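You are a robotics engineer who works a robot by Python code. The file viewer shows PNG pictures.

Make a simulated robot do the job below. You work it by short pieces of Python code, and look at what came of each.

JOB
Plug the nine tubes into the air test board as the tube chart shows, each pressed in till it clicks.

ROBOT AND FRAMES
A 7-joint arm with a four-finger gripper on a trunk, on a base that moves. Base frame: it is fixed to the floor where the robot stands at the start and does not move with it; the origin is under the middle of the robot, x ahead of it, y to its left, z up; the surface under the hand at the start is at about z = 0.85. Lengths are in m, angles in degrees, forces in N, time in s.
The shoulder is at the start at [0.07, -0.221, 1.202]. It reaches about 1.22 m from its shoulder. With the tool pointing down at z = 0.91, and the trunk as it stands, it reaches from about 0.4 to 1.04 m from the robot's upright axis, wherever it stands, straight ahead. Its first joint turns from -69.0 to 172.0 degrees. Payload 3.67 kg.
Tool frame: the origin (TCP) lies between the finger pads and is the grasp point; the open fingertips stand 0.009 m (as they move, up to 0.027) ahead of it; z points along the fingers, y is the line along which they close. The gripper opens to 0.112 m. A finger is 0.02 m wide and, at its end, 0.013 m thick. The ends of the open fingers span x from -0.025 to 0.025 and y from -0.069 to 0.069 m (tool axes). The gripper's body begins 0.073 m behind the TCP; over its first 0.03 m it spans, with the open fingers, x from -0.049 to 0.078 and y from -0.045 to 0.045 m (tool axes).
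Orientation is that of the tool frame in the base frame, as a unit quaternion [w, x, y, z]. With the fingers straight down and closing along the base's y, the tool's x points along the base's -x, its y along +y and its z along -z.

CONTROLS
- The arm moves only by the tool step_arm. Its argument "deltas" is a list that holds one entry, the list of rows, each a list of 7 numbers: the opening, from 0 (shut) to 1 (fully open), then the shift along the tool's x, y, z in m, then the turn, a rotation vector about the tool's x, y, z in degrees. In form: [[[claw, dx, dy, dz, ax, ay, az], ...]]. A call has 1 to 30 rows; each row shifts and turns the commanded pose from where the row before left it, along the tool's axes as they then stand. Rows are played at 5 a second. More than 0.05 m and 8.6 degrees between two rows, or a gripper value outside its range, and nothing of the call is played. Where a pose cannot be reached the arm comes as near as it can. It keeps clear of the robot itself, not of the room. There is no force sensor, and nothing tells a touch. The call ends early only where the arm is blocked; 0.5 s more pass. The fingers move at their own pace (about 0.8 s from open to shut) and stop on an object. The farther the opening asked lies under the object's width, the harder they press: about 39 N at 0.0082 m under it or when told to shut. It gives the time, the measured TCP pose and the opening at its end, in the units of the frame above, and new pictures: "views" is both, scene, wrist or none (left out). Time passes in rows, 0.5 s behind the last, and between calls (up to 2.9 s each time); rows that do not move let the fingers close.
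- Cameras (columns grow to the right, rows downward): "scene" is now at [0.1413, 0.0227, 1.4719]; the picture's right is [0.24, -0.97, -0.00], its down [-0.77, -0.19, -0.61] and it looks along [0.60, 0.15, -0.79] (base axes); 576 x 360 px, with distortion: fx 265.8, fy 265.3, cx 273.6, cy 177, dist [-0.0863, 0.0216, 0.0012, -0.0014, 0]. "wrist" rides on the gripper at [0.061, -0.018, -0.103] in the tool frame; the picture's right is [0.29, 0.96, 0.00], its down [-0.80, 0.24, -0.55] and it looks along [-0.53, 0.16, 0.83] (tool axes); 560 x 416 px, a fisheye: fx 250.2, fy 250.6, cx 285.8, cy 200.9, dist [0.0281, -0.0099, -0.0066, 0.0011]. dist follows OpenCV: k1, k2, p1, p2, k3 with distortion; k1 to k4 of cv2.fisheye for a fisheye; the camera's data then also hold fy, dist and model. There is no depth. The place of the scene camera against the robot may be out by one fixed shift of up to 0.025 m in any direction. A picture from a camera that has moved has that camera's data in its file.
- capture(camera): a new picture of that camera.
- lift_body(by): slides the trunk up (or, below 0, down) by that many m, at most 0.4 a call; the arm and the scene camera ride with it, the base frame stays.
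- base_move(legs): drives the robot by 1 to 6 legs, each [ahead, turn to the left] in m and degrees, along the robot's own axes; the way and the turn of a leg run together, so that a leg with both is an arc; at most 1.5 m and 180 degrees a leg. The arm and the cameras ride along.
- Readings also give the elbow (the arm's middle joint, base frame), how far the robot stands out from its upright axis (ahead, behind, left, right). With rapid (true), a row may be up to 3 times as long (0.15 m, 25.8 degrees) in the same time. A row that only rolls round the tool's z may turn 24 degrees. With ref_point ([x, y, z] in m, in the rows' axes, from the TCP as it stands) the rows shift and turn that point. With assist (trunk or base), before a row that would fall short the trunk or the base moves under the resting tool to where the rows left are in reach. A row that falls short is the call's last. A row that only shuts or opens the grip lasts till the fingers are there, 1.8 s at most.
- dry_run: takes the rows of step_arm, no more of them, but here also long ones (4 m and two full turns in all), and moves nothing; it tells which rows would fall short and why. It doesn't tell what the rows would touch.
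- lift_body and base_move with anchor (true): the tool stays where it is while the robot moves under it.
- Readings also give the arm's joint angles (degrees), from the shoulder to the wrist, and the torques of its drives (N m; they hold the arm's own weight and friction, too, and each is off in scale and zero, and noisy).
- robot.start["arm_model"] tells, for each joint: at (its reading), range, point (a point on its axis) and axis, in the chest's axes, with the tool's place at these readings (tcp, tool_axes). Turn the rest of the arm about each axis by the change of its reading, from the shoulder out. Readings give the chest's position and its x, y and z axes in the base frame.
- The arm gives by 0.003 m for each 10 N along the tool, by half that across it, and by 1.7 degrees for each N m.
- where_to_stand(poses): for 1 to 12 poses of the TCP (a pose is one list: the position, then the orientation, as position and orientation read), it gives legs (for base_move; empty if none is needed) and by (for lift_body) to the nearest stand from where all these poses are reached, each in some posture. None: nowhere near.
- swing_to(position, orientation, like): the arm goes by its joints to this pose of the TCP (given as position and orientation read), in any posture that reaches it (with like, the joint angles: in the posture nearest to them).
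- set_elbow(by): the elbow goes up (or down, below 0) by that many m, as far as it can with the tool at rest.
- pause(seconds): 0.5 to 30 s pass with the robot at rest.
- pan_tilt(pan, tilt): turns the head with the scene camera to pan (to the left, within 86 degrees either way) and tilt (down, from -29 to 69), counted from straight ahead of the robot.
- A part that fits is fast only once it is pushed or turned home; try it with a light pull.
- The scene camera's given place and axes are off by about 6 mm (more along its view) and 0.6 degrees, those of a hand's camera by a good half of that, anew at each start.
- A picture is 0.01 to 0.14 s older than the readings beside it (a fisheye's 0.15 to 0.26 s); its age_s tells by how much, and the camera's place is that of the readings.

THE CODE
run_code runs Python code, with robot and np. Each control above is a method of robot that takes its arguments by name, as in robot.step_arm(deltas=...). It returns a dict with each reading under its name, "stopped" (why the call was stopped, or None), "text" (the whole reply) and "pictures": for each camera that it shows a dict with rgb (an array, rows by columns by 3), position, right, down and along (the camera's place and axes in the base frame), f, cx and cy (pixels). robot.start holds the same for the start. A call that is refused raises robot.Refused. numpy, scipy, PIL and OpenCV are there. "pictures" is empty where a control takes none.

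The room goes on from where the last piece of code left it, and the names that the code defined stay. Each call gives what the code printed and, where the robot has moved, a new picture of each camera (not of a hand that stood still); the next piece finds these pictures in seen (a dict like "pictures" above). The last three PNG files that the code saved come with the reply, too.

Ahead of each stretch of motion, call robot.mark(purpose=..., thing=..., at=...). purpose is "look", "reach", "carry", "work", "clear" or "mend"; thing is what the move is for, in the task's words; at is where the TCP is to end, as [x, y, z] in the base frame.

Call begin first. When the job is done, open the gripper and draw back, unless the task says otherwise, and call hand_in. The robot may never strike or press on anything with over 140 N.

Request:
begin()

```text
The code runs in /workdir/runs/start0.
time_s: 0.0
position: [0.6298, 0.0975, 1.1538]
orientation: [0.0, 0.0, 1.0, 0.0]
gripper_width: 0.1122
joint angles: [158.6, -13.3, 26.4, 105.2, 2.1, -49.8, 27.9]
joint torques: [30.42, 16.0, -0.76, -14.85, -0.05, -0.1, 0.15]
elbow: [0.2853, -0.0859, 1.6577]
trunk travel left (down, up): [-0.65, 0.19]
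robot x, y, heading: [-0.0012, 0.0028, -0.4]
stands out: [0.697, 0.28, 0.3, 0.302]
chest position: [0.0002, -0.0001, 1.2026]
chest axes: [[1.0, 0.0, -0.0001], [0.0, 1.0, 0.0001], [0.0001, -0.0001, 1.0]]
head pan, tilt: [14.0, 52.1]
at 0 s; pictures: scene, wrist
```

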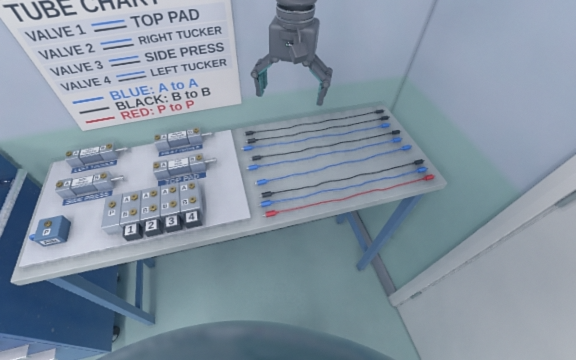

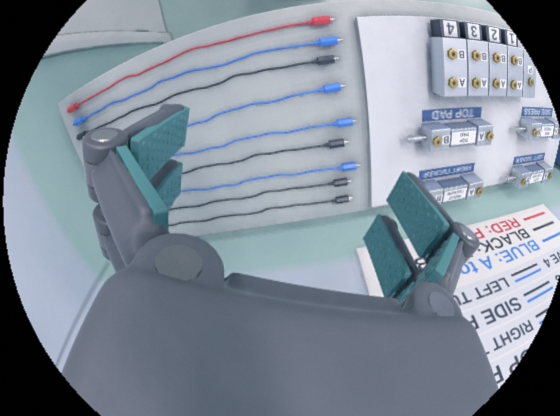

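```python
import cv2, json
from PIL import Image
print(robot.start.keys())
for k,v in robot.start.items():
    if k not in('pictures',): print(k, v)
for n,p in robot.start['pictures'].items():
    print(n,{k:(v if k!='rgb' else v.shape) for k,v in p.items()})
def save(img,name,scale=1,crop=None):
    a=img
    if crop is not None:
        x0,y0,x1,y1=crop; a=a[y0:y1,x0:x1]
    a=cv2.resize(a,None,fx=scale,fy=scale,interpolation=cv2.INTER_CUBIC)
    Image.fromarray(a).save(name)
S0=robot.start['pictures']['scene']; W0=robot.start['pictures']['wrist']
save(S0['rgb'],'s0.png',3)
save(W0['rgb'],'w0.png',3)
```

```text
dict_keys(['stopped', 'text', 'time_s', 'position', 'orientation', 'gripper_width', 'joint angles', 'joint torques', 'elbow', 'trunk travel left (down, up)', 'robot x, y, heading', 'stands out', 'chest position', 'chest axes', 'head pan, tilt', 'pictures', 'arm_model'])
stopped None
text time_s: 0.0
position: [0.6298, 0.0975, 1.1538]
orientation: [0.0, 0.0, 1.0, 0.0]
gripper_width: 0.1122
joint angles: [158.6, -13.3, 26.4, 105.2, 2.1, -49.8, 27.9]
joint torques: [30.42, 16.0, -0.76, -14.85, -0.05, -0.1, 0.15]
elbow: [0.2853, -0.0859, 1.6577]
trunk travel left (down, up): [-0.65, 0.19]
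robot x, y, heading: [-0.0012, 0.0028, -0.4]
stands out: [0.697, 0.28, 0.3, 0.302]
chest position: [0.0002, -0.0001, 1.2026]
chest axes: [[1.0, 0.0, -0.0001], [0.0, 1.0, 0.0001], [0.0001, -0.0001, 1.0]]
head pan, tilt: [14.0, 52.1]
time_s 0.0
position [0.6298, 0.0975, 1.1538]
orientation [0.0, 0.0, 1.0, 0.0]
gripper_width 0.1122
joint angles [158.6, -13.3, 26.4, 105.2, 2.1, -49.8, 27.9]
joint torques [30.42, 16.0, -0.76, -14.85, -0.05, -0.1, 0.15]
elbow [0.2853, -0.0859, 1.6577]
trunk travel left (down, up) [-0.65, 0.19]
robot x, y, heading [-0.0012, 0.0028, -0.4]
stands out [0.697, 0.28, 0.3, 0.302]
chest position [0.0002, -0.0001, 1.2026]
chest axes [[1.0, 0.0, -0.0001], [0.0, 1.0, 0.0001], [0.0001, -0.0001, 1.0]]
head pan, tilt [14.0, 52.1]
arm_model {'at': [158.56, -13.26, 26.44, 105.17, 2.13, -49.85, 27.95], 'range': [[-66.0, 170.0], [-23.0, 147.0], [-147.0, 147.0], [2.0, 144.0], [-164.0, 164.0], [-115.0, 115.0], [-172.0, 172.0]], 'point': [[0.0698, -0.1361, 0.0001], [0.0698, -0.2214, 0.0001], [0.1253, -0.1856, 0.1415], [0.2839, -0.0862, 0.4558], [0.4078, -0.0189, 0.3847], [0.6282, 0.098, 0.1742], [0.6282, 0.098, 0.1192]], 'axis': [[0.0, -1.0, 0.0001], [0.9308, 0.0, -0.3654], [0.3557, 0.2295, 0.906], [-0.4896, 0.8715, -0.0286], [0.6753, 0.3582, -0.6448], [0.4688, -0.8833, 0.0002], [0.0002, -0.0001, -1.0]], 'slides': [False, False, False, False, False, False, False], 'tcp': [0.6282, 0.098, -0.0473], 'tool_axes': [[-1.0, -0.0001, -0.0002], [-0.0001, 1.0, -0.0001], [0.0002, -0.0001, -1.0]]}
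scene {'position': array([0.1413, 0.0227, 1.4719]), 'right': array([ 2.428e-01, -9.701e-01, -1.000e-04]), 'down': array([-0.7655, -0.1915, -0.6142]), 'along': array([ 0.5958,  0.1492, -0.7891]), 'f': 265.8, 'cx': 273.6, 'cy': 177.0, 'fy': 265.3, 'dist': array([-0.0863,  0.0216,  0.0012, -0.0014,  0.    ]), 'model': 'radial', 'age_s': 0.021, 'rgb': (360, 576, 3)}
wrist {'position': array([0.5681, 0.0795, 1.2567]), 'right': array([-2.879e-01,  9.577e-01, -6.000e-04]), 'down': array([0.7963, 0.2397, 0.5554]), 'along': array([ 0.5319,  0.1594, -0.8316]), 'f': 250.2, 'cx': 285.8, 'cy': 200.9, 'fy': 250.6, 'dist': array([ 0.0281, -0.0099, -0.0066,  0.0011]), 'model': 'fisheye', 'age_s': 0.171, 'rgb': (416, 560, 3)}
at 0 s; pictures: s0.png, w0.png
```

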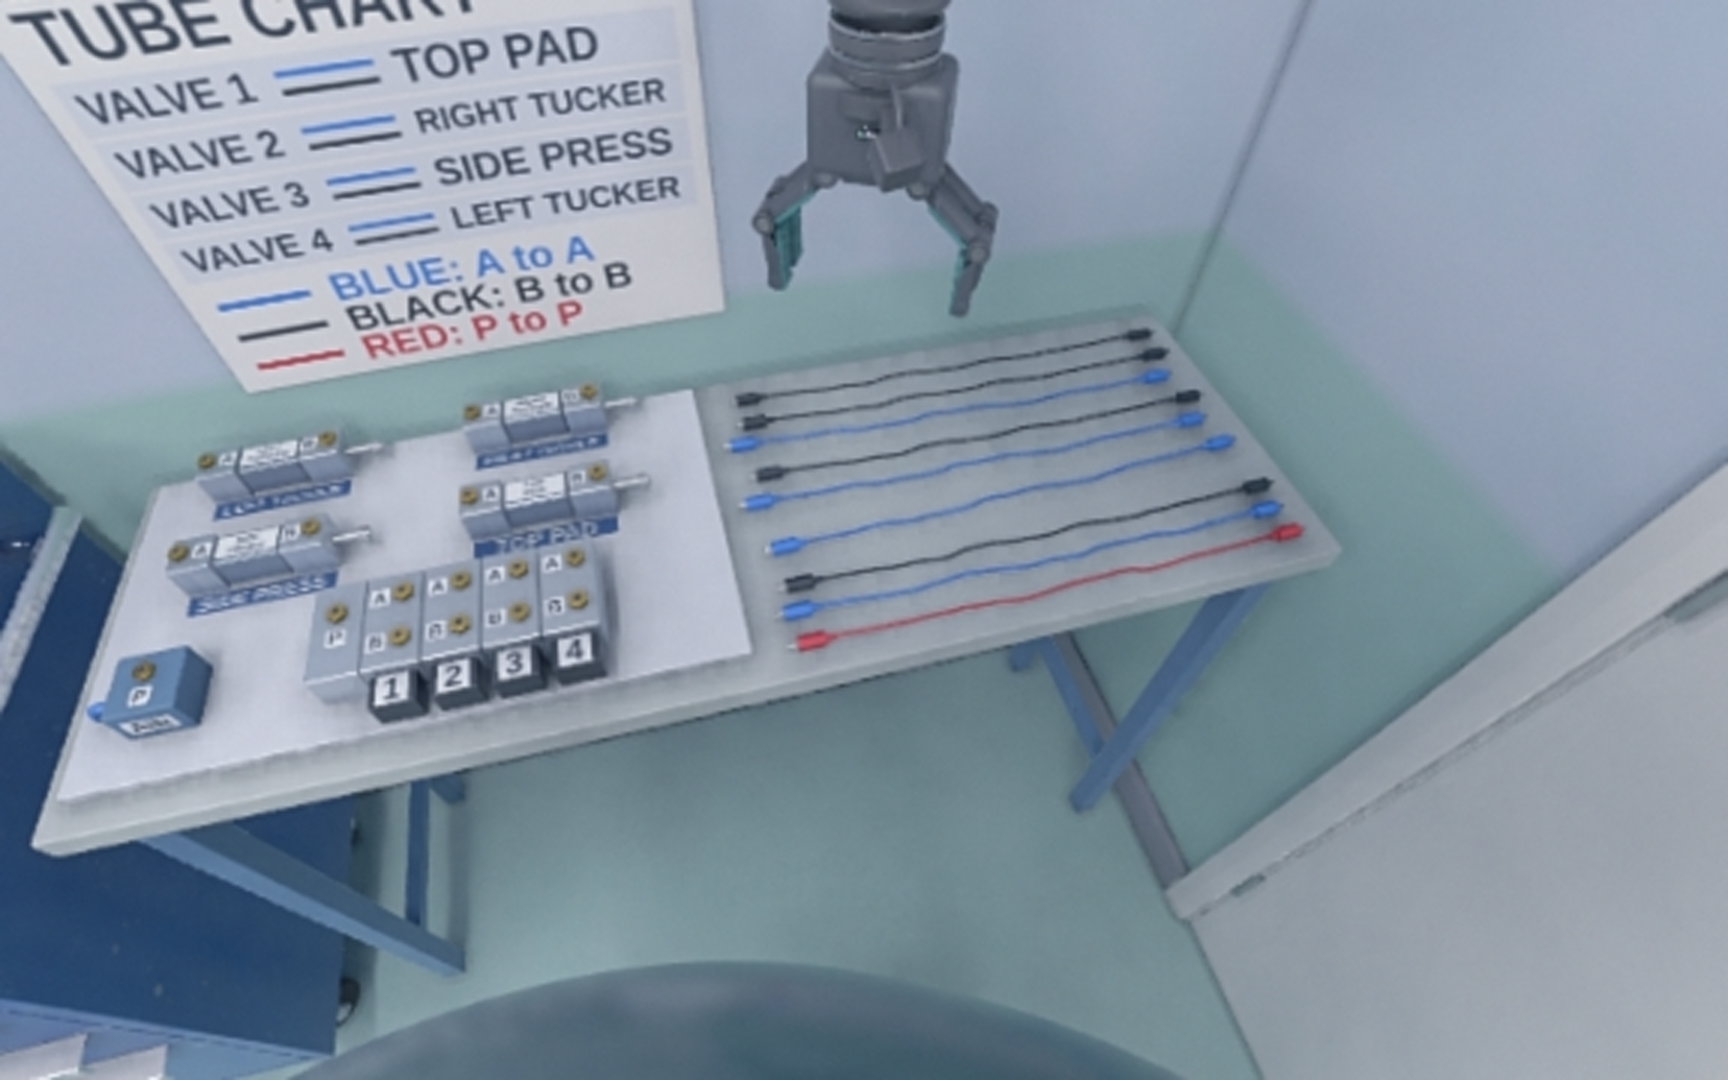

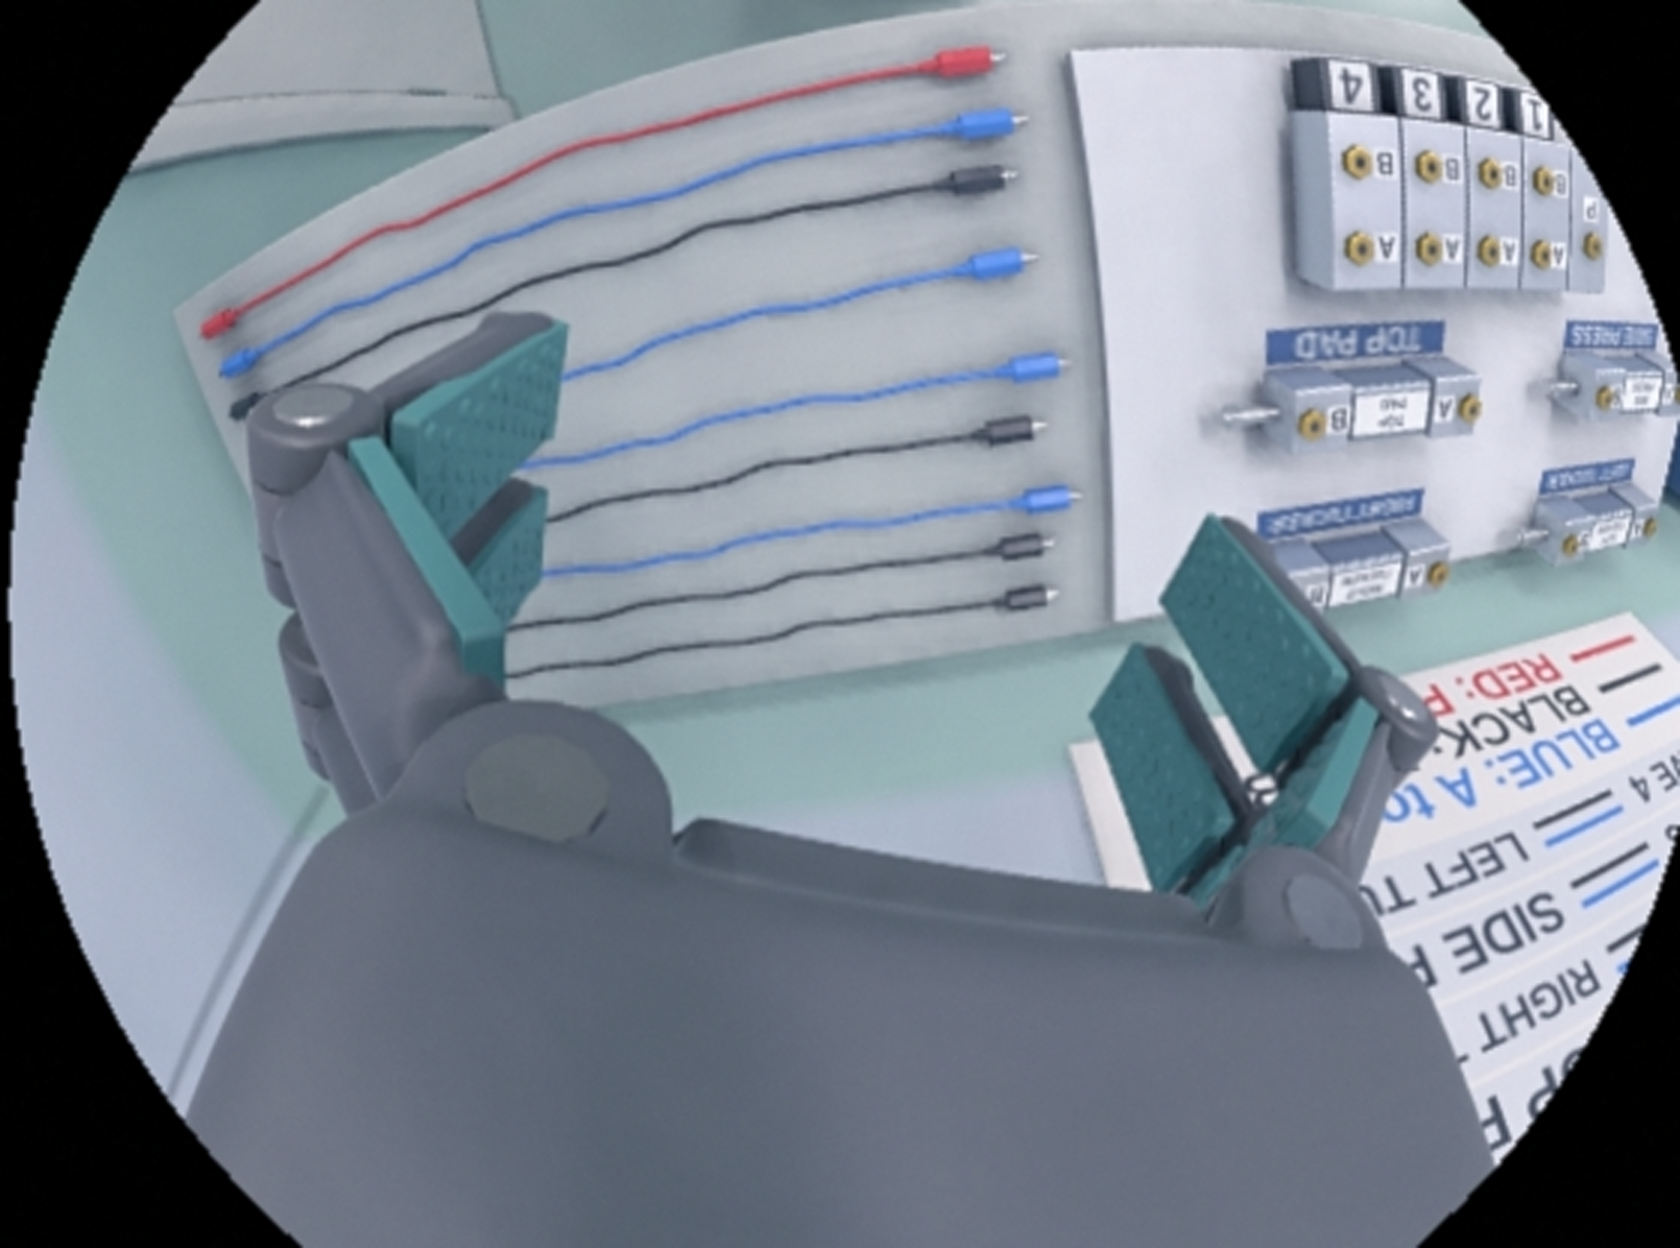

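```python
from scipy.spatial.transform import Rotation as Rot
from scipy.optimize import least_squares
def camR(p):
    R=np.array([p['right'],p['down'],p['along']]).T
    U,_,Vt=np.linalg.svd(R); return U@Vt
def Kof(p): return np.array([[p['f'],0,p['cx']],[0,p['fy'],p['cy']],[0,0,1.]])
def ray_c(p,uv):
    uv=np.array(uv,float).reshape(-1,1,2)
    if p['model']=='fisheye':
        x=(uv[:,0,0]-p['cx'])/p['f']; y=(uv[:,0,1]-p['cy'])/p['fy']
        td=np.hypot(x,y); th=td.copy(); k=p['dist']
        for i in range(20):
            f=th*(1+k[0]*th**2+k[1]*th**4+k[2]*th**6+k[3]*th**8)-td
            df=1+3*k[0]*th**2+5*k[1]*th**4+7*k[2]*th**6+9*k[3]*th**8
            th=th-f/df
        s=np.sin(th)/np.maximum(td,1e-9)
        return np.stack([x*s,y*s,np.cos(th)],1)
    n=cv2.undistortPointsIter(uv,Kof(p),np.array(p['dist']),None,None,(3,50,1e-9))[:,0]
    d=np.c_[n,np.ones(len(n))]; return d/np.linalg.norm(d,axis=1)[:,None]
def ray(p,uv): return ray_c(p,uv)@camR(p).T
def proj_c(p,Xc):
    Xc=np.atleast_2d(Xc)
    if p['model']=='fisheye':
        r=np.hypot(Xc[:,0],Xc[:,1]); th=np.arctan2(r,Xc[:,2]); k=p['dist']
        td=th*(1+k[0]*th**2+k[1]*th**4+k[2]*th**6+k[3]*th**8)
        s=td/np.maximum(r,1e-12)
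        return np.stack([p['cx']+p['f']*Xc[:,0]*s,p['cy']+p['fy']*Xc[:,1]*s],1)
    return cv2.projectPoints(Xc.reshape(-1,1,3).astype(float),np.zeros(3),np.zeros(3),Kof(p),np.array(p['dist']))[0][:,0]
def proj(p,X): return proj_c(p,(np.atleast_2d(X)-p['position'])@camR(p))
def onz(p,uv,z):
    d=ray(p,uv); t=(z-p['position'][2])/d[:,2]; return p['position']+d*t[:,None]
def tri(obs):
    A=np.zeros((3,3)); b=np.zeros(3)
    for p,uv in obs:
        d=ray(p,uv)[0]; M=np.eye(3)-np.outer(d,d); A+=M; b+=M@p['position']
    X=np.linalg.solve(A,b)
    return X,[np.round(proj(p,X)[0]-np.array(uv),1) for p,uv in obs]
def zoom(img,name,crop,scale,step=10,marks=None):
    x0,y0,x1,y1=crop
    a=cv2.resize(img[y0:y1,x0:x1],None,fx=scale,fy=scale,interpolation=cv2.INTER_CUBIC).copy()
    for x in range((x0//step+1)*step,x1,step):
        X=int((x-x0+.5)*scale); cv2.line(a,(X,0),(X,8),(255,255,0),1); cv2.putText(a,str(x),(X-12,20),0,0.4,(255,0,0),1)
    for y in range((y0//step+1)*step,y1,step):
        Y=int((y-y0+.5)*scale); cv2.line(a,(0,Y),(8,Y),(255,255,0),1); cv2.putText(a,str(y),(10,Y+4),0,0.4,(255,0,0),1)
    if marks is not None:
        for m in marks:
            X=int(round((m[0]-x0+.5)*scale-.5));Y=int(round((m[1]-y0+.5)*scale-.5))
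            cv2.drawMarker(a,(X,Y),(255,0,255),cv2.MARKER_CROSS,9,1)
    Image.fromarray(a).save(name)
zoom(S0['rgb'],'a.png',(10,115,290,270),6)
zoom(W0['rgb'],'b.png',(290,0,560,220),6)
```

```text
at 0 s; pictures: a.png, b.png
```

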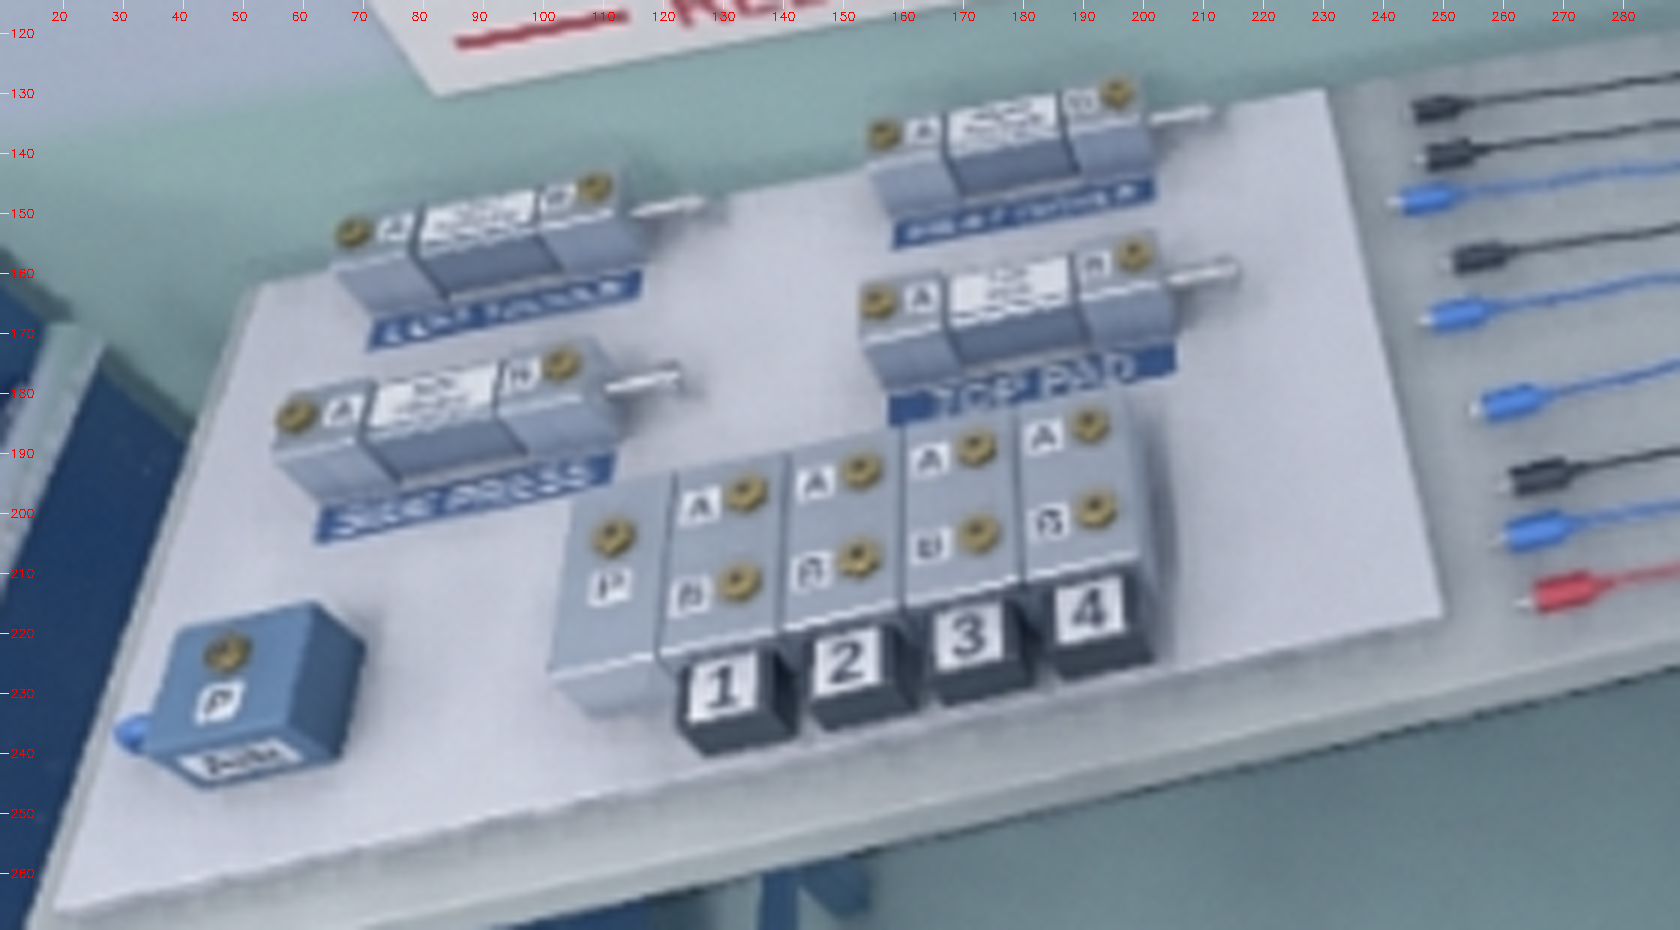

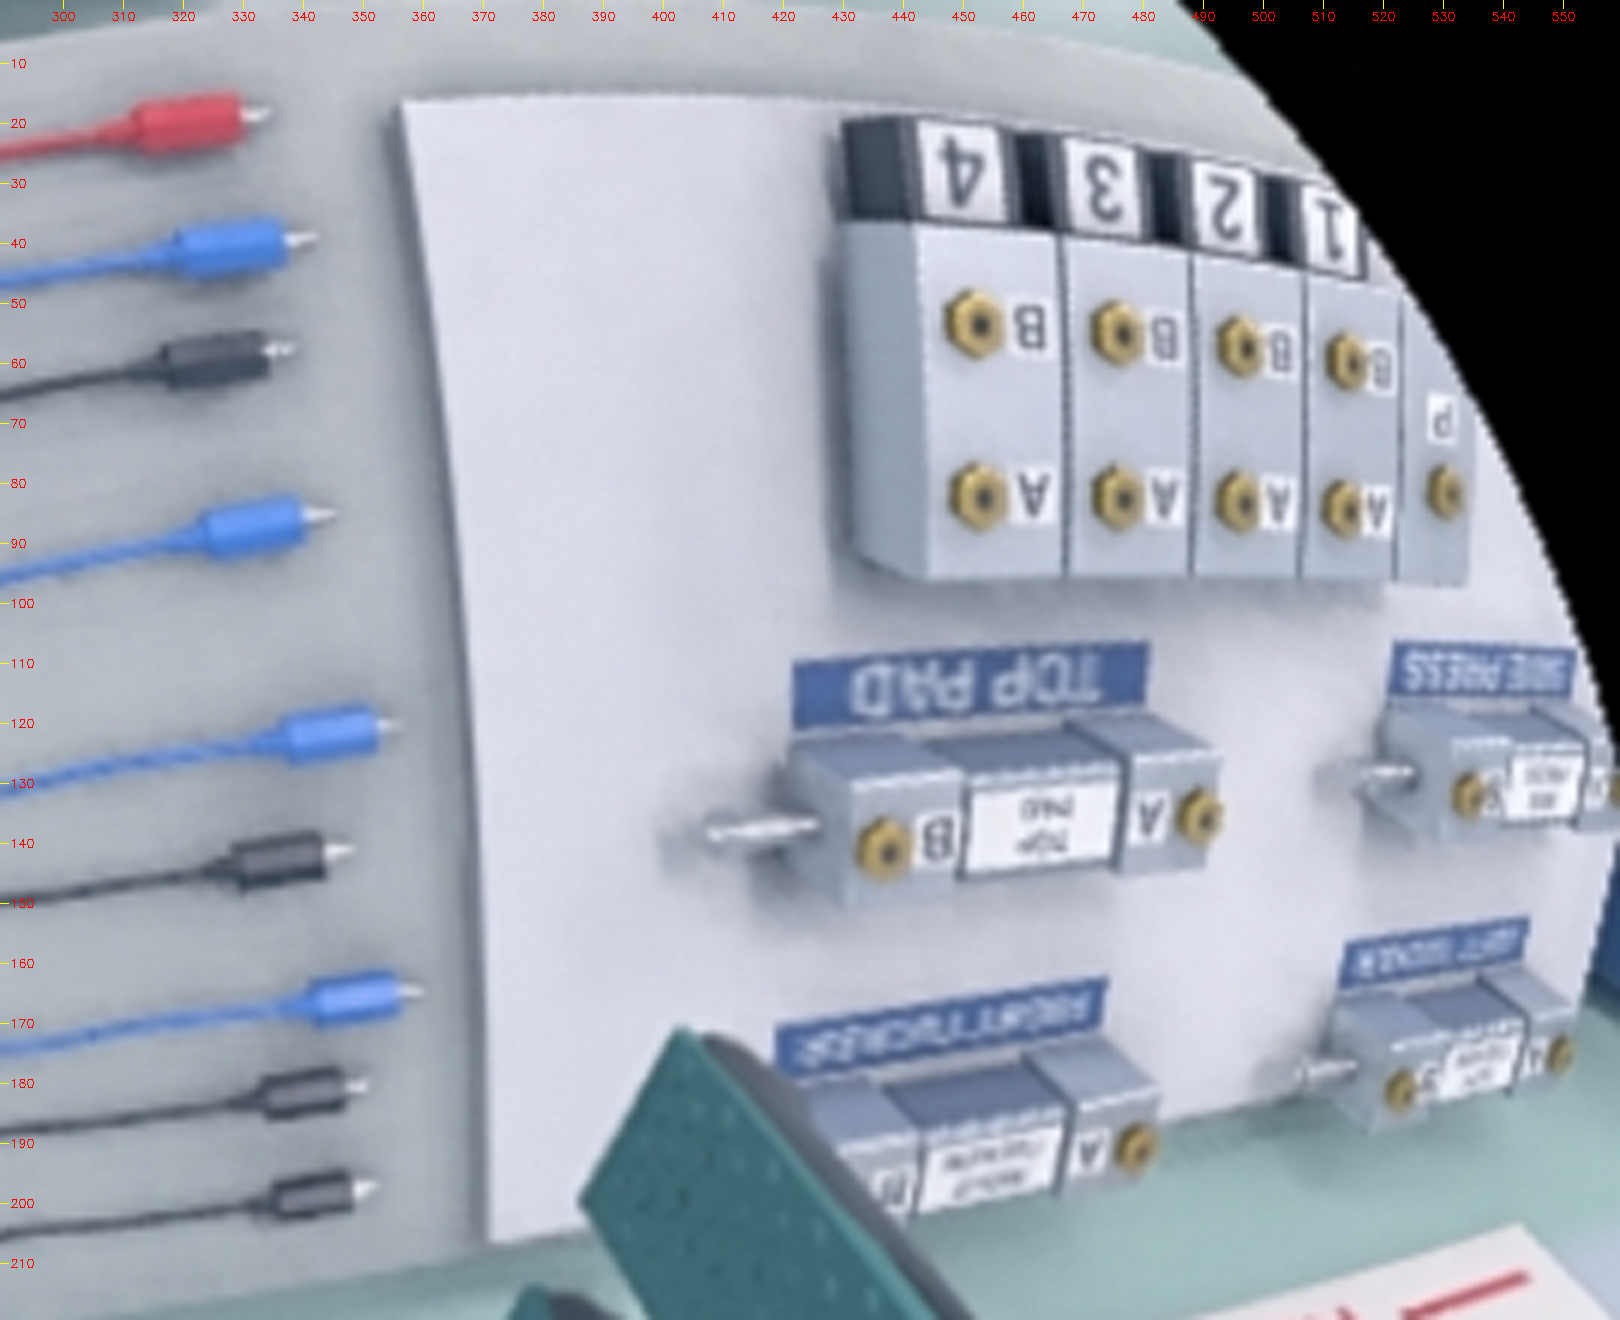

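```python
def zp(X,Y,crop,s): return (crop[0]+(X+.5)/s-.5, crop[1]+(Y+.5)/s-.5)
ca=(10,115); cb=(290,0)
pa={'4A':(1092,424),'3A':(976,446),'2A':(861,469),'1A':(746,492),'4B':(1096,508),'3B':(978,532),'2B':(859,556),'1B':(738,581),'P':(612,535),
'TA':(877,301),'TB':(1134,252),'RA':(884,133),'RB':(1117,92),'SA':(296,415),'SB':(561,362),'LA':(352,231),'LB':(594,185),'AIR':(227,652),
'bc1':(1444,612),'bc2':(1326,89)}
pb={'4A':(985,497),'3A':(1124,498),'2A':(1246,504),'1A':(1352,511),'4B':(982,324),'3B':(1124,333),'2B':(1247,347),'1B':(1354,362),'P':(1450,493),
'TA':(1204,818),'TB':(889,853),'RA':(1140,1149),'SB':(1472,796),'LA':(1563,1054),'LB':(1404,1093),'bc1':(402,101),'bc2':(490,1243)}
P0={}
for k in pb:
    X,r=tri([(S0,zp(*pa[k],ca,6)),(W0,zp(*pb[k],cb,6))]); P0[k]=X; print(k,X.round(4),r)
pls=[(1562,592),(1535,530),(1540,475),(1512,401),(1460,314),(1479,257),(1427,199),(1450,155),(1437,109)]
plw=[(188,123),(231,247),(215,361),(253,527),(330,735),(279,860),(355,999),(301,1093),(311,1196)]
for a,b in zip(pls,plw):
    X,r=tri([(S0,zp(*a,ca,6)),(W0,zp(*b,cb,6))]); print(X.round(4),r)
zoom(S0['rgb'],'a.png',(235,95,455,230),7)
c=robot.capture(camera='wrist'); print(c.keys(), c['text'])
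```

```text
4A [0.5044 0.3481 0.8813] [array([-0.1, -0.1]), array([-0.2, -0.2])]
3A [0.4795 0.395  0.8816] [array([-0.1, -0.1]), array([-0.2, -0.2])]
2A [0.4547 0.4415 0.8822] [array([-0.3, -0.3]), array([-0.5, -0.5])]
1A [0.4298 0.4868 0.8836] [array([-0.5, -0.5]), array([-0.7, -0.7])]
4B [0.4612 0.3255 0.8824] [array([0., 0.]), array([0., 0.])]
3B [0.4364 0.3713 0.883 ] [array([-0.1, -0.1]), array([-0.2, -0.1])]
2B [0.412  0.4173 0.8835] [array([-0.3, -0.2]), array([-0.4, -0.3])]
1B [0.3869 0.4634 0.8842] [array([-0.4, -0.4]), array([-0.5, -0.5])]
P [0.394  0.5347 0.8827] [array([-0.4, -0.4]), array([-0.5, -0.5])]
TA [0.5493 0.4875 0.8795] [array([-0.2, -0.2]), array([-0.3, -0.4])]
TB [0.6116 0.3753 0.877 ] [array([0., 0.]), array([0., 0.])]
RA [0.663  0.55   0.8762] [array([-0.3, -0.5]), array([-0.4, -0.7])]
SB [0.4755 0.6227 0.8812] [array([-0.4, -0.5]), array([-0.4, -0.6])]
LA [0.5267 0.7984 0.8795] [array([-0.5, -0.7]), array([-0.4, -0.8])]
LB [0.5887 0.6867 0.8782] [array([-0.4, -0.6]), array([-0.5, -0.8])]
bc1 [0.4728 0.1687 0.8367] [array([0.8, 0.2]), array([1.4, 0.5])]
bc2 [0.8087 0.3503 0.8192] [array([0.2, 0.2]), array([0.3, 0.3])]
[0.4992 0.1193 0.8315] [array([1.2, 0.2]), array([2.1, 0.5])]
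[0.5284 0.1405 0.8318] [array([1.1, 0.2]), array([1.9, 0.5])]
[0.56   0.1466 0.8307] [array([1. , 0.2]), array([1.8, 0.5])]
[0.6011 0.1724 0.8291] [array([0.9, 0.3]), array([1.6, 0.5])]
[0.6524 0.2163 0.8255] [array([0.6, 0.3]), array([1.1, 0.5])]
[0.6955 0.2178 0.8233] [array([0.9, 0.4]), array([1.5, 0.7])]
[0.7336 0.2607 0.82  ] [array([0.6, 0.3]), array([1.1, 0.6])]
[0.7734 0.2589 0.8171] [array([0.8, 0.4]), array([1.3, 0.7])]
[0.8131 0.2802 0.8133] [array([0.6, 0.4]), array([0.9, 0.6])]
dict_keys(['stopped', 'text', 'taken', 'pictures']) taken
at 0 s; pictures: a.png
```

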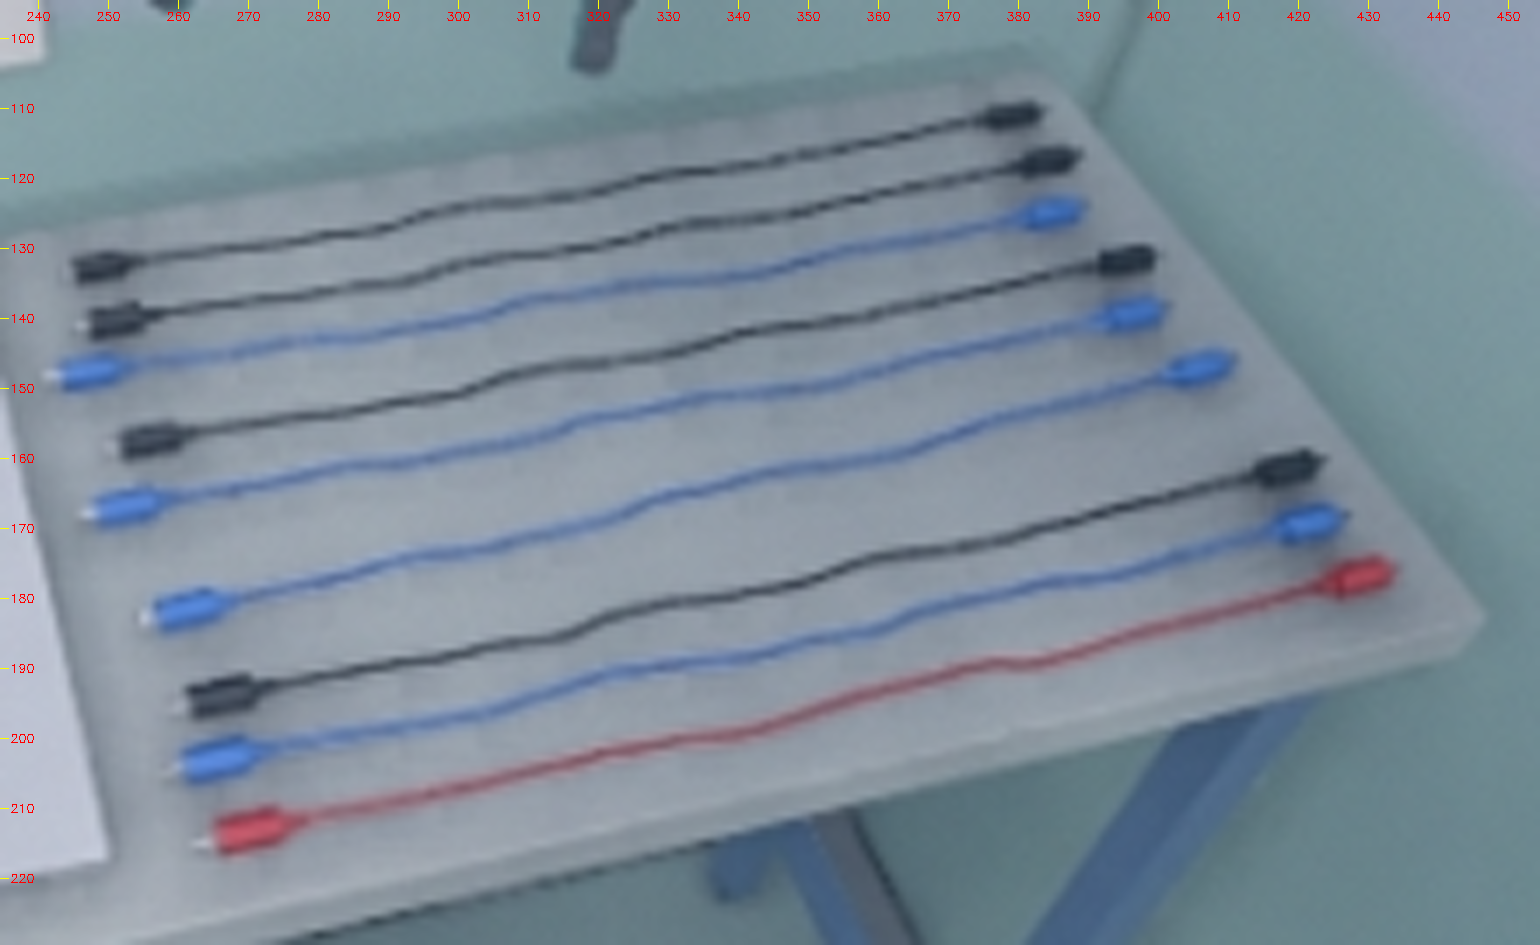

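```python
prs=[(1360,576),(1310,523),(1287,467),(1202,367),(1133,313),(1126,260),(1052,213),(1047,162),(1012,115)]
prs=[zp(*q,(235,95),7) for q in prs]
def adj(p,d):
    q=dict(p); R=Rot.from_rotvec(d[3:]).as_matrix()@camR(p)
    q['position']=p['position']+d[:3]; q['right'],q['down'],q['along']=R.T; return q
keys=[k for k in pb if not k.startswith('bc')]
def res(x,ret=False):
    s=adj(S0,x[:6]); w=adj(W0,x[6:12]); zv,zc,zpl,zb=x[12:16]
    r=list(x[:3]/0.014)+list(x[3:6]/np.radians(.5))+list(x[6:9]/0.003)+list(x[9:12]/np.radians(.3))
    out={}
    for k in pb:
        z=zb if k.startswith('bc') else (zv if k[0] in '1234P' else zc)
        X=onz(w,zp(*pb[k],cb,6),z)[0]; out[k]=X
        r+=list((proj(s,X)[0]-zp(*pa[k],ca,6))/0.3)
    for i,(a,b) in enumerate(zip(pls,plw)):
        X=onz(w,zp(*b,cb,6),zpl)[0]; out['L%d'%i]=X
        r+=list((proj(s,X)[0]-zp(*a,ca,6))/0.4)
    if ret: return s,w,out
    return np.array(r)
sol=least_squares(res,np.r_[np.zeros(12),.9,.9,.85,.85]); print(sol.x.round(4),np.degrees(sol.x[3:6]),np.degrees(sol.x[9:12]),sol.cost)
print(np.sqrt(np.diag(np.linalg.inv(sol.jac.T@sol.jac))).round(4))
s_,w_,PP=res(sol.x,True); zv,zc,zpl,zb=sol.x[12:16]
for k in ('RB','SA','AIR'): PP[k]=onz(s_,zp(*pa[k],ca,6),zc)[0]
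for i,q in enumerate(prs): PP['R%d'%i]=onz(s_,q,zpl)[0]
d=PP['1A']-PP['4A']+PP['1B']-PP['4B']+PP['LA']-PP['RA']; TH=np.arctan2(d[1],d[0])-np.pi/2; print('th',np.degrees(TH))
RT=Rot.from_euler('z',TH).as_matrix()
for k,v in PP.items(): print(k,(v@RT).round(4))
print([round(np.linalg.norm(PP['R%d'%i]-PP['L%d'%i]),3) for i in range(9)])
for nm,q in dict(fr=(446.5,182.5),br=(381,105),fl=(11,282),).items(): print(nm,(onz(s_,q,zpl-.008)[0]@RT).round(3))
for a,b in [((82.5,130.5),(1633/3,613/3)),((241.3,103.7),(1070/3,744/3))]:
    X,r=tri([(s_,a),(w_,b)]); print('chart',(X@RT).round(3),r)
```

```text
[ 6.000e-03 -1.600e-03  1.060e-02 -2.900e-03  4.700e-03 -6.400e-03
 -3.000e-04  1.000e-04 -5.000e-04  2.600e-03  5.000e-04  2.200e-03
  8.954e-01  8.947e-01  8.448e-01  8.489e-01] [-0.16401479  0.26955249 -0.36699605] [0.14678899 0.03076193 0.12383993] 6.79340585805501
[0.0124 0.0044 0.0074 0.0041 0.0037 0.0048 0.003  0.0029 0.003  0.0031
 0.0038 0.0045 0.0115 0.0116 0.0131 0.0129]
th 28.005726237189187
4A [0.606  0.0623 0.8954]
3A [0.606  0.1139 0.8954]
2A [0.6064 0.1661 0.8954]
1A [0.6064 0.2188 0.8954]
4B [0.5588 0.0626 0.8954]
3B [0.5586 0.1141 0.8954]
2B [0.5588 0.1657 0.8954]
1B [0.5585 0.218  0.8954]
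P [0.597  0.2749 0.8954]
TA [0.7071 0.1605 0.8947]
TB [0.7076 0.0345 0.8947]
RA [0.8306 0.1604 0.8947]
SB [0.7068 0.3127 0.8947]
LA [0.8304 0.4392 0.8947]
LB [0.8313 0.313  0.8947]
bc1 [ 0.4968 -0.0777  0.8489]
bc2 [ 0.8545 -0.0778  0.8489]
L0 [ 0.4969 -0.1332  0.8448]
L1 [ 0.5315 -0.1279  0.8448]
L2 [ 0.5613 -0.137   0.8448]
L3 [ 0.6076 -0.1337  0.8448]
L4 [ 0.67   -0.1194  0.8448]
L5 [ 0.7057 -0.1384  0.8448]
L6 [ 0.7553 -0.1193  0.8448]
L7 [ 0.7855 -0.139   0.8448]
L8 [ 0.8255 -0.1388  0.8448]
RB [0.8294 0.0349 0.8947]
SA [0.7069 0.4392 0.8947]
AIR [0.5763 0.4391 0.8947]
R0 [ 0.4968 -0.6444  0.8448]
R1 [ 0.5295 -0.6395  0.8448]
R2 [ 0.5621 -0.6485  0.8448]
R3 [ 0.6297 -0.644   0.8448]
R4 [ 0.6714 -0.6299  0.8448]
R5 [ 0.707  -0.6471  0.8448]
R6 [ 0.7485 -0.6271  0.8448]
R7 [ 0.7863 -0.6454  0.8448]
R8 [ 0.8269 -0.6464  0.8448]
[np.float64(0.511), np.float64(0.512), np.float64(0.512), np.float64(0.511), np.float64(0.51), np.float64(0.509), np.float64(0.508), np.float64(0.506), np.float64(0.508)]
fr [ 0.467 -0.695  0.837]
br [ 0.868 -0.68   0.837]
fl [0.463 0.538 0.837]
chart [0.879 0.383 0.937] [array([-0.4, -0.8]), array([-0.4, -0.9])]
chart [ 0.882 -0.128  0.93 ] [array([-0.1, -0.1]), array([-0.1, -0.2])]
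at 0 s; pictures: none, as the robot has not moved
```

```python
AM=robot.start['arm_model']
q0=np.radians(AM['at']); JP=np.array(AM['point']); JA=np.array(AM['axis']); JA/=np.linalg.norm(JA,axis=1)[:,None]
QR=np.radians(np.array(AM['range'])); TCP0=np.array(AM['tcp']); TA0=np.array(AM['tool_axes']).T
def rodr(a,t):
    K=np.array([[0,-a[2],a[1]],[a[2],0,-a[0]],[-a[1],a[0],0]]); return np.eye(3)+np.sin(t)*K+(1-np.cos(t))*K@K
def fk(q):
    R=np.eye(3); t=np.zeros(3); pts=[];ax=[]
    for i in range(7):
        pts.append(R@JP[i]+t); ax.append(R@JA[i])
        Ri=rodr(JA[i],q[i]-q0[i]); t=t+R@(JP[i]-Ri@JP[i]); R=R@Ri
    return R@TCP0+t,R@TA0,np.array(pts),np.array(ax)
def jac(q):
    p,R,pts,ax=fk(q); return p,R,np.r_[np.cross(ax,p-pts).T,ax.T],pts
def ik(p,R,qs,it=60,center=0.0):
    q=qs.copy(); mid=QR.mean(1); hw=(QR[:,1]-QR[:,0])/2
    for i in range(it):
        pp,RR,J,_=jac(q); e=np.r_[p-pp,0.3*Rot.from_matrix(R@RR.T).as_rotvec()]; J=J.copy(); J[3:]*=0.3
        Jp=J.T@np.linalg.inv(J@J.T+1e-4*np.eye(6)); dq=Jp@e
        if center:
            u=(q-mid)/hw; dq+=(np.eye(7)-np.linalg.pinv(J)@J)@(-center*u**5/hw)
        n=np.abs(dq).max()
        if n>.3: dq*=.3/n
        q=np.clip(q+dq,QR[:,0],QR[:,1])
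        if n<1e-4: break
    return q,np.linalg.norm(e)
print(np.linalg.norm(JP[3]-JP[1]),np.linalg.norm(JP[5]-JP[3]),np.linalg.norm(TCP0-JP[5]))
Z=np.array([0,0,1.])
def R_pick(az,t=60):   # az: azimuth of the pin direction (deg, frame of the caller), t: tilt from straight down
    s=np.array([np.cos(np.radians(az)),np.sin(np.radians(az)),0]); t=np.radians(t)
    z=np.sin(t)*s-np.cos(t)*Z; x=np.cos(t)*s+np.sin(t)*Z
    return np.array([x,np.cross(z,x),z]).T
def R_ins(az,t=60): return R_pick(az,t-90)  # az: azimuth of the camera side
TT={k:v@RT for k,v in PP.items()}
tests=[]
for X in (0.5,0.83): tests.append((np.array([X,-0.15,0.88]),R_pick(90)))
for X,Y in ((0.5,-0.17),(0.56,-0.4),(0.8,-0.42),(0.8,-0.27)): tests.append((np.array([X,Y,0.88]),R_pick(270)))
for k in ('AIR','LA','RB','4B','1B'): tests.append((TT[k]+[0,0,0.06],R_ins(180)))
import time; t0=time.time()
def evalstand(bx,by,hd,bz=1.2026):
    Rb=Rot.from_euler('z',hd,degrees=True).as_matrix(); out=[]
    for p,R in tests:
        q,e=ik(Rb.T@(p-[bx,by,bz]),Rb.T@R,np.radians([130,10,20,100,0,-40,0]),center=0.3)
        m=np.degrees(np.minimum(q-QR[:,0],QR[:,1]-q).min())
        out.append(round(m) if e<2e-3 else -1)
    return out
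for bx,by,hd in [(0,0,-28),(0,0,0),(0,0,20),(0,0,40),(0.05,0.1,20),(0.05,0.1,40),(0.08,0.2,0),(0.08,0.2,20),(0.08,0.3,0),(0.1,0.15,10),(0.1,0.15,30)]:
    print(bx,by,hd,evalstand(bx,by,hd))
print(time.time()-t0)
for nm,q in dict(doorbase=(1185/3,915/3),doorbase2=(1260/3,1075/3),cab1=(335/3,1050/3),cab2=(350/3,1010/3),legR=(1080/3,805/3),legL=(460/3,970/3)).items(): print(nm,(onz(s_,q,0)[0]@RT).round(3))
```

```text
0.5213255604706142 0.481425684815424 0.2215
0 0 -28 [28, 24, 7, 20, 15, 7, -1, -1, 11, 14, -1]
0 0 0 [15, 50, 20, 20, 31, 25, 3, 1, 1, 12, -1]
0 0 20 [8, 44, 11, 11, 36, 34, 19, 20, 13, 2, -1]
0 0 40 [6, 36, 2, 6, 36, 35, 25, 18, 22, -1, 6]
0.05 0.1 20 [9, 37, 1, 8, 37, 35, 15, 23, 21, -1, 2]
0.05 0.1 40 [10, 35, -1, 5, 33, 28, -1, 6, 13, -1, -1]
0.08 0.2 0 [18, 52, 4, 15, 34, 33, -1, 19, 18, -1, 1]
0.08 0.2 20 [15, 36, -1, 10, 38, 32, -1, -1, 15, -1, -1]
0.08 0.3 0 [27, 44, 4, 21, 36, 34, 13, -1, 25, -1, -1]
0.1 0.15 10 [10, 42, -1, 7, 35, 33, -1, 22, 18, -1, -1]
0.1 0.15 30 [10, 36, -1, 4, 31, 25, -1, -1, 9, -1, -1]
9.050873517990112
doorbase [ 0.261 -0.746  0.   ]
doorbase2 [ 0.007 -0.746  0.   ]
cab1 [0.409 0.69  0.   ]
cab2 [0.464 0.67  0.   ]
legR [ 0.493 -0.648  0.   ]
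legL [0.487 0.488 0.   ]
at 0 s; pictures: none, as the robot has not moved
```

```python
seeds=[np.radians(s) for s in ([130,10,20,100,0,-40,0],[90,30,20,100,0,-40,0],[40,30,0,100,0,40,0],[60,60,-40,100,60,40,0])]
def evalstand(bx,by,hd,bz=1.2026,verbose=False):
    Rb=Rot.from_euler('z',hd,degrees=True).as_matrix(); out=[]
    for p,R in tests:
        q,e=ik(Rb.T@(p-[bx,by,bz]),Rb.T@R,seeds[0],center=0.3,it=40)
        mm=np.degrees(np.minimum(q-QR[:,0],QR[:,1]-q)); m=mm.min()
        out.append('%d(j%d)'%(round(m) if e<2e-3 else -1,mm.argmin()+1))
        if verbose: print(p.round(2),np.degrees(q).round(0),round(e,4),(Rb@fk(q)[2][3]+[bx,by,bz]).round(2))
    return ' '.join(out)
for bz in (1.2,1.38):
  for bx,by,hd in [(0,0,0),(0,0,20),(0,0,40),(0,0.1,20),(0.0,0.2,0),(0.0,0.2,20),(0.0,0.3,0),(0.05,0.15,10),(-0.03,0.1,30)]:
    print(bz,bx,by,hd,evalstand(bx,by,hd,bz))
evalstand(0,0,25,1.36,True)
```

```text
1.2 0 0 0 14(j4) 50(j2) 20(j4) 20(j4) 29(j2) 24(j2) -1(j2) 0(j2) 0(j2) 12(j4) -1(j2)
1.2 0 0 20 8(j4) 44(j1) 11(j4) 11(j4) 35(j2) 32(j2) 12(j2) 15(j2) 13(j2) 2(j4) -1(j2)
1.2 0 0 40 6(j4) 33(j1) 2(j4) 6(j4) 36(j4) 35(j4) 10(j2) 11(j2) 22(j4) -1(j4) 6(j4)
1.2 0 0.1 20 14(j4) 41(j1) 6(j4) 13(j4) 38(j2) 34(j2) -1(j2) 13(j2) 23(j2) -1(j4) 7(j4)
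1.2 0.0 0.2 0 26(j4) 46(j6) 13(j4) 24(j4) 33(j2) 30(j2) -1(j2) 13(j2) 17(j2) 1(j4) 9(j4)
1.2 0.0 0.2 20 22(j4) 40(j1) 4(j4) 18(j4) 42(j2) 36(j2) -1(j2) 3(j2) 26(j4) -1(j4) -1(j4)
1.2 0.0 0.3 0 33(j1) 37(j6) 13(j4) 30(j4) 37(j2) 32(j2) -1(j2) 4(j2) 27(j2) 0(j4) 3(j4)
1.2 0.05 0.15 10 14(j4) 46(j1) 4(j4) 13(j4) 34(j2) 32(j2) -1(j2) 13(j2) 20(j2) -1(j4) 3(j4)
1.2 -0.03 0.1 30 16(j4) 34(j1) 5(j4) 14(j4) 45(j2) 39(j2) -1(j2) 9(j2) 27(j4) -1(j4) 4(j4)
1.38 0 0 0 28(j4) 48(j2) 21(j2) 29(j2) 27(j2) 23(j2) -1(j2) -1(j2) -1(j2) 19(j4) 19(j2)
1.38 0 0 20 22(j4) 63(j4) 25(j4) 25(j4) 34(j2) 31(j2) -1(j2) 10(j2) 18(j2) 10(j4) 23(j4)
1.38 0 0 40 21(j4) 49(j1) 17(j4) 15(j2) 45(j2) 40(j2) -1(j2) 3(j2) 28(j4) 1(j4) 13(j4)
1.38 0 0.1 20 27(j4) 56(j6) 21(j4) 3(j2) 37(j2) 33(j2) 19(j2) -1(j2) 28(j2) 4(j4) 14(j4)
1.38 0.0 0.2 0 38(j4) 45(j6) 26(j4) 29(j2) 31(j2) 28(j2) 18(j2) -1(j2) 19(j2) 9(j4) 16(j4)
1.38 0.0 0.2 20 35(j4) 48(j6) 19(j4) 12(j2) 42(j2) 35(j2) 26(j4) -1(j2) 32(j4) 1(j4) 7(j4)
1.38 0.0 0.3 0 47(j4) 35(j6) 27(j4) 29(j2) 35(j2) 30(j2) 24(j2) -1(j2) 29(j2) 8(j4) 11(j4)
1.38 0.05 0.15 10 28(j4) 56(j6) 19(j4) -1(j2) 33(j2) 30(j2) 19(j2) -1(j2) 26(j2) 1(j4) 10(j4)
1.38 -0.03 0.1 30 29(j4) 54(j6) 20(j4) 14(j2) 46(j2) 38(j2) 24(j2) -1(j2) 33(j4) 3(j4) 12(j4)
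[ 0.5  -0.15  0.88] [130.  76. -16. 124.  44. -26.   1.] 0.0 [ 0.47 -0.59  1.41]
[ 0.83 -0.15  0.88] [106.  56.  11.  85.  41. -50.  32.] 0.0 [ 0.61 -0.43  1.41]
[ 0.5  -0.17  0.88] [104.   8.   9. 123. -80. -65.  24.] 0.0 [ 0.65 -0.01  1.45]
[ 0.56 -0.4   0.88] [100.   4. -23. 122. -95. -35.  26.] 0.0 [0.65 0.   1.42]
[ 0.8  -0.42  0.88] [102.  13. -24.  93. -70. -42. -18.] 0.0 [ 0.67 -0.08  1.43]
[ 0.8  -0.27  0.88] [104.  10. -11.  92. -67. -56. -16.] 0.0 [ 0.65 -0.04  1.45]
[0.58 0.44 0.95] [130. -23.   3. 104.   7.  -4.  70.] 0.2782 [0.42 0.18 1.64]
[0.83 0.44 0.95] [109. -13.  20.  71. -72. -36. 101.] 0.0002 [0.55 0.15 1.49]
[0.83 0.03 0.95] [122.  -1.  -6. 110.  21.  16.   3.] 0.0 [0.57 0.03 1.61]
[0.56 0.06 0.96] [120.  10.  19. 138.  39.  55. -13.] 0.0 [ 0.61 -0.05  1.59]
[0.56 0.22 0.96] [114.   7.  36. 125.  58.  60. -28.] 0.0 [ 0.61 -0.    1.54]
at 0 s; pictures: none, as the robot has not moved
```

```python
p_,R_,pts_,ax_=fk(np.zeros(7)); print(p_.round(4)); print(R_.round(3)); print(pts_.round(4)); print(ax_.round(3))
```

```text
[ 0.0698 -0.2214 -1.2215]
[[-1.  0.  0.]
 [ 0.  1.  0.]
 [-0.  0. -1.]]
[[ 6.980e-02 -1.361e-01  1.000e-04]
 [ 6.980e-02 -2.214e-01  1.000e-04]
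 [ 6.980e-02 -2.214e-01 -1.559e-01]
 [ 3.330e-02 -2.214e-01 -5.199e-01]
 [ 6.980e-02 -2.214e-01 -6.735e-01]
 [ 6.980e-02 -2.214e-01 -1.000e+00]
 [ 6.980e-02 -2.214e-01 -1.055e+00]]
[[ 0. -1.  0.]
 [-1.  0. -0.]
 [ 0. -0. -1.]
 [ 0.  1. -0.]
 [ 0. -0. -1.]
 [-0. -1. -0.]
 [ 0.  0. -1.]]
at 0 s; pictures: none, as the robot has not moved
```

```python
SH=np.array([0.0698,-0.2214,0]); EE=np.array([-0.0365,0,-0.5199]); FF=np.array([0.0365,0,-0.4801]); D3=np.diag([-1.,1,-1])
_q4=np.radians(np.linspace(10,170,800)); _d=np.array([np.linalg.norm(EE+rodr(np.array([0,1.,0]),a)@FF) for a in _q4])
def ik_all(p,R,n=72):
    W=p-0.2215*R[:,2]-SH; d=np.linalg.norm(W)
    if d>_d[0] or d<_d[-1]: return np.zeros((0,7)),np.zeros((0,3))
    q4=np.interp(-d,-_d,_q4); R4=rodr(np.array([0,1.,0]),q4); w=EE+R4@FF
    u=W/d; a=np.cross(w/np.linalg.norm(w),u); R0=rodr(a/np.linalg.norm(a),np.arctan2(np.linalg.norm(a),w@u/np.linalg.norm(w)))
    Rs=Rot.from_rotvec(np.outer(np.linspace(0,2*np.pi,n,endpoint=False),u))*Rot.from_matrix(R0)
    e=-Rs.as_euler('YXZ'); e2=np.c_[e[:,0]+np.pi,np.pi-e[:,1],e[:,2]+np.pi]
    Rw=(Rs*Rot.from_matrix(R4)).inv()*Rot.from_matrix(R@D3)
    g=-Rw.as_euler('ZYZ'); g2=np.c_[g[:,0]+np.pi,-g[:,1],g[:,2]+np.pi]
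    Q=np.concatenate([np.c_[s,np.full(n,q4),t] for s in (e,e2) for t in (g,g2)])
    Q=(Q+np.pi)%(2*np.pi)-np.pi
    return Q,np.tile(SH+Rs.apply(EE),(4,1))
def margin(Q): return np.degrees(np.minimum(Q-QR[:,0],QR[:,1]-Q))
import warnings; warnings.filterwarnings('ignore')
def evalstand(bx,by,hd,bz,verbose=False):
    Rb=Rot.from_euler('z',hd,degrees=True).as_matrix(); out=[]
    for p,R in tests:
        Q,E=ik_all(Rb.T@(p-[bx,by,bz]),Rb.T@R)
        if len(Q)==0: out.append(-99); continue
        m=margin(Q).min(1); m[E[:,2]+bz<1.25]=-90
        i=m.argmax(); out.append(round(m[i]))
        if verbose: print(p.round(2),np.degrees(Q[i]).round(0),(Rb@E[i]+[bx,by,bz]).round(2),np.abs(fk(Q[i])[0]-Rb.T@(p-[bx,by,bz])).max().round(4))
    return out
rs=[]
for bz in (1.2,1.3,1.38):
  for bx in (-0.05,0,0.05):
    for by in (0,0.1,0.2,0.3):
      for hd in (-15,0,15,30,45):
        o=evalstand(bx,by,hd,bz); rs.append((min(o),np.mean(o).round(1),bz,bx,by,hd,o))
rs.sort(reverse=True)
for r in rs[:12]: print(r)
for r in [r for r in rs if r[3]==0 and r[4]==0][:6]: print(r)
```

```text
(17, np.float64(34.3), 1.38, -0.05, 0, 15, [28, 66, 31, 32, 46, 38, 22, 19, 48, 17, 30])
(15, np.float64(34.9), 1.38, -0.05, 0.2, 0, [44, 42, 32, 43, 47, 39, 27, 23, 51, 15, 21])
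(13, np.float64(31.5), 1.3, -0.05, 0, 15, [21, 67, 25, 26, 45, 38, 22, 20, 44, 13, 26])
(13, np.float64(30.8), 1.38, 0, 0.1, 0, [32, 59, 28, 34, 42, 34, 15, 14, 45, 13, 23])
(12, np.float64(31.5), 1.38, 0, 0, 15, [23, 65, 27, 27, 46, 39, 21, 21, 41, 12, 25])
(12, np.float64(30.5), 1.3, -0.05, 0.1, 0, [31, 55, 27, 33, 41, 34, 16, 12, 49, 14, 24])
(11, np.float64(34.8), 1.38, -0.05, 0.1, 15, [33, 57, 27, 34, 51, 43, 31, 31, 44, 11, 21])
(11, np.float64(32.6), 1.38, -0.05, 0.1, 0, [37, 52, 30, 40, 41, 33, 16, 11, 53, 18, 28])
(11, np.float64(30.6), 1.3, 0, 0.3, -15, [46, 31, 26, 42, 44, 35, 22, 18, 48, 11, 14])
(11, np.float64(28.0), 1.2, -0.05, 0.1, 0, [25, 55, 21, 27, 40, 33, 16, 11, 47, 11, 22])
(10, np.float64(35.9), 1.38, -0.05, 0, 30, [25, 67, 25, 27, 56, 49, 35, 40, 39, 10, 22])
(10, np.float64(32.0), 1.3, -0.05, 0.2, 0, [37, 45, 25, 36, 47, 38, 27, 23, 47, 10, 17])
(12, np.float64(31.5), 1.38, 0, 0, 15, [23, 65, 27, 27, 46, 39, 21, 21, 41, 12, 25])
(8, np.float64(28.1), 1.3, 0, 0, 15, [16, 58, 20, 20, 47, 39, 20, 22, 37, 8, 22])
(5, np.float64(32.0), 1.38, 0, 0, 30, [21, 59, 21, 22, 51, 48, 33, 41, 33, 5, 18])
(5, np.float64(24.5), 1.2, 0, 0, 15, [9, 52, 13, 13, 45, 38, 20, 21, 35, 5, 19])
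(1, np.float64(27.5), 1.3, 0, 0, 30, [14, 53, 13, 15, 45, 45, 33, 41, 29, 1, 14])
(1, np.float64(26.5), 1.3, 0, 0, 0, [21, 63, 24, 26, 36, 29, 5, 1, 46, 15, 26])
at 0 s; pictures: none, as the robot has not moved
```

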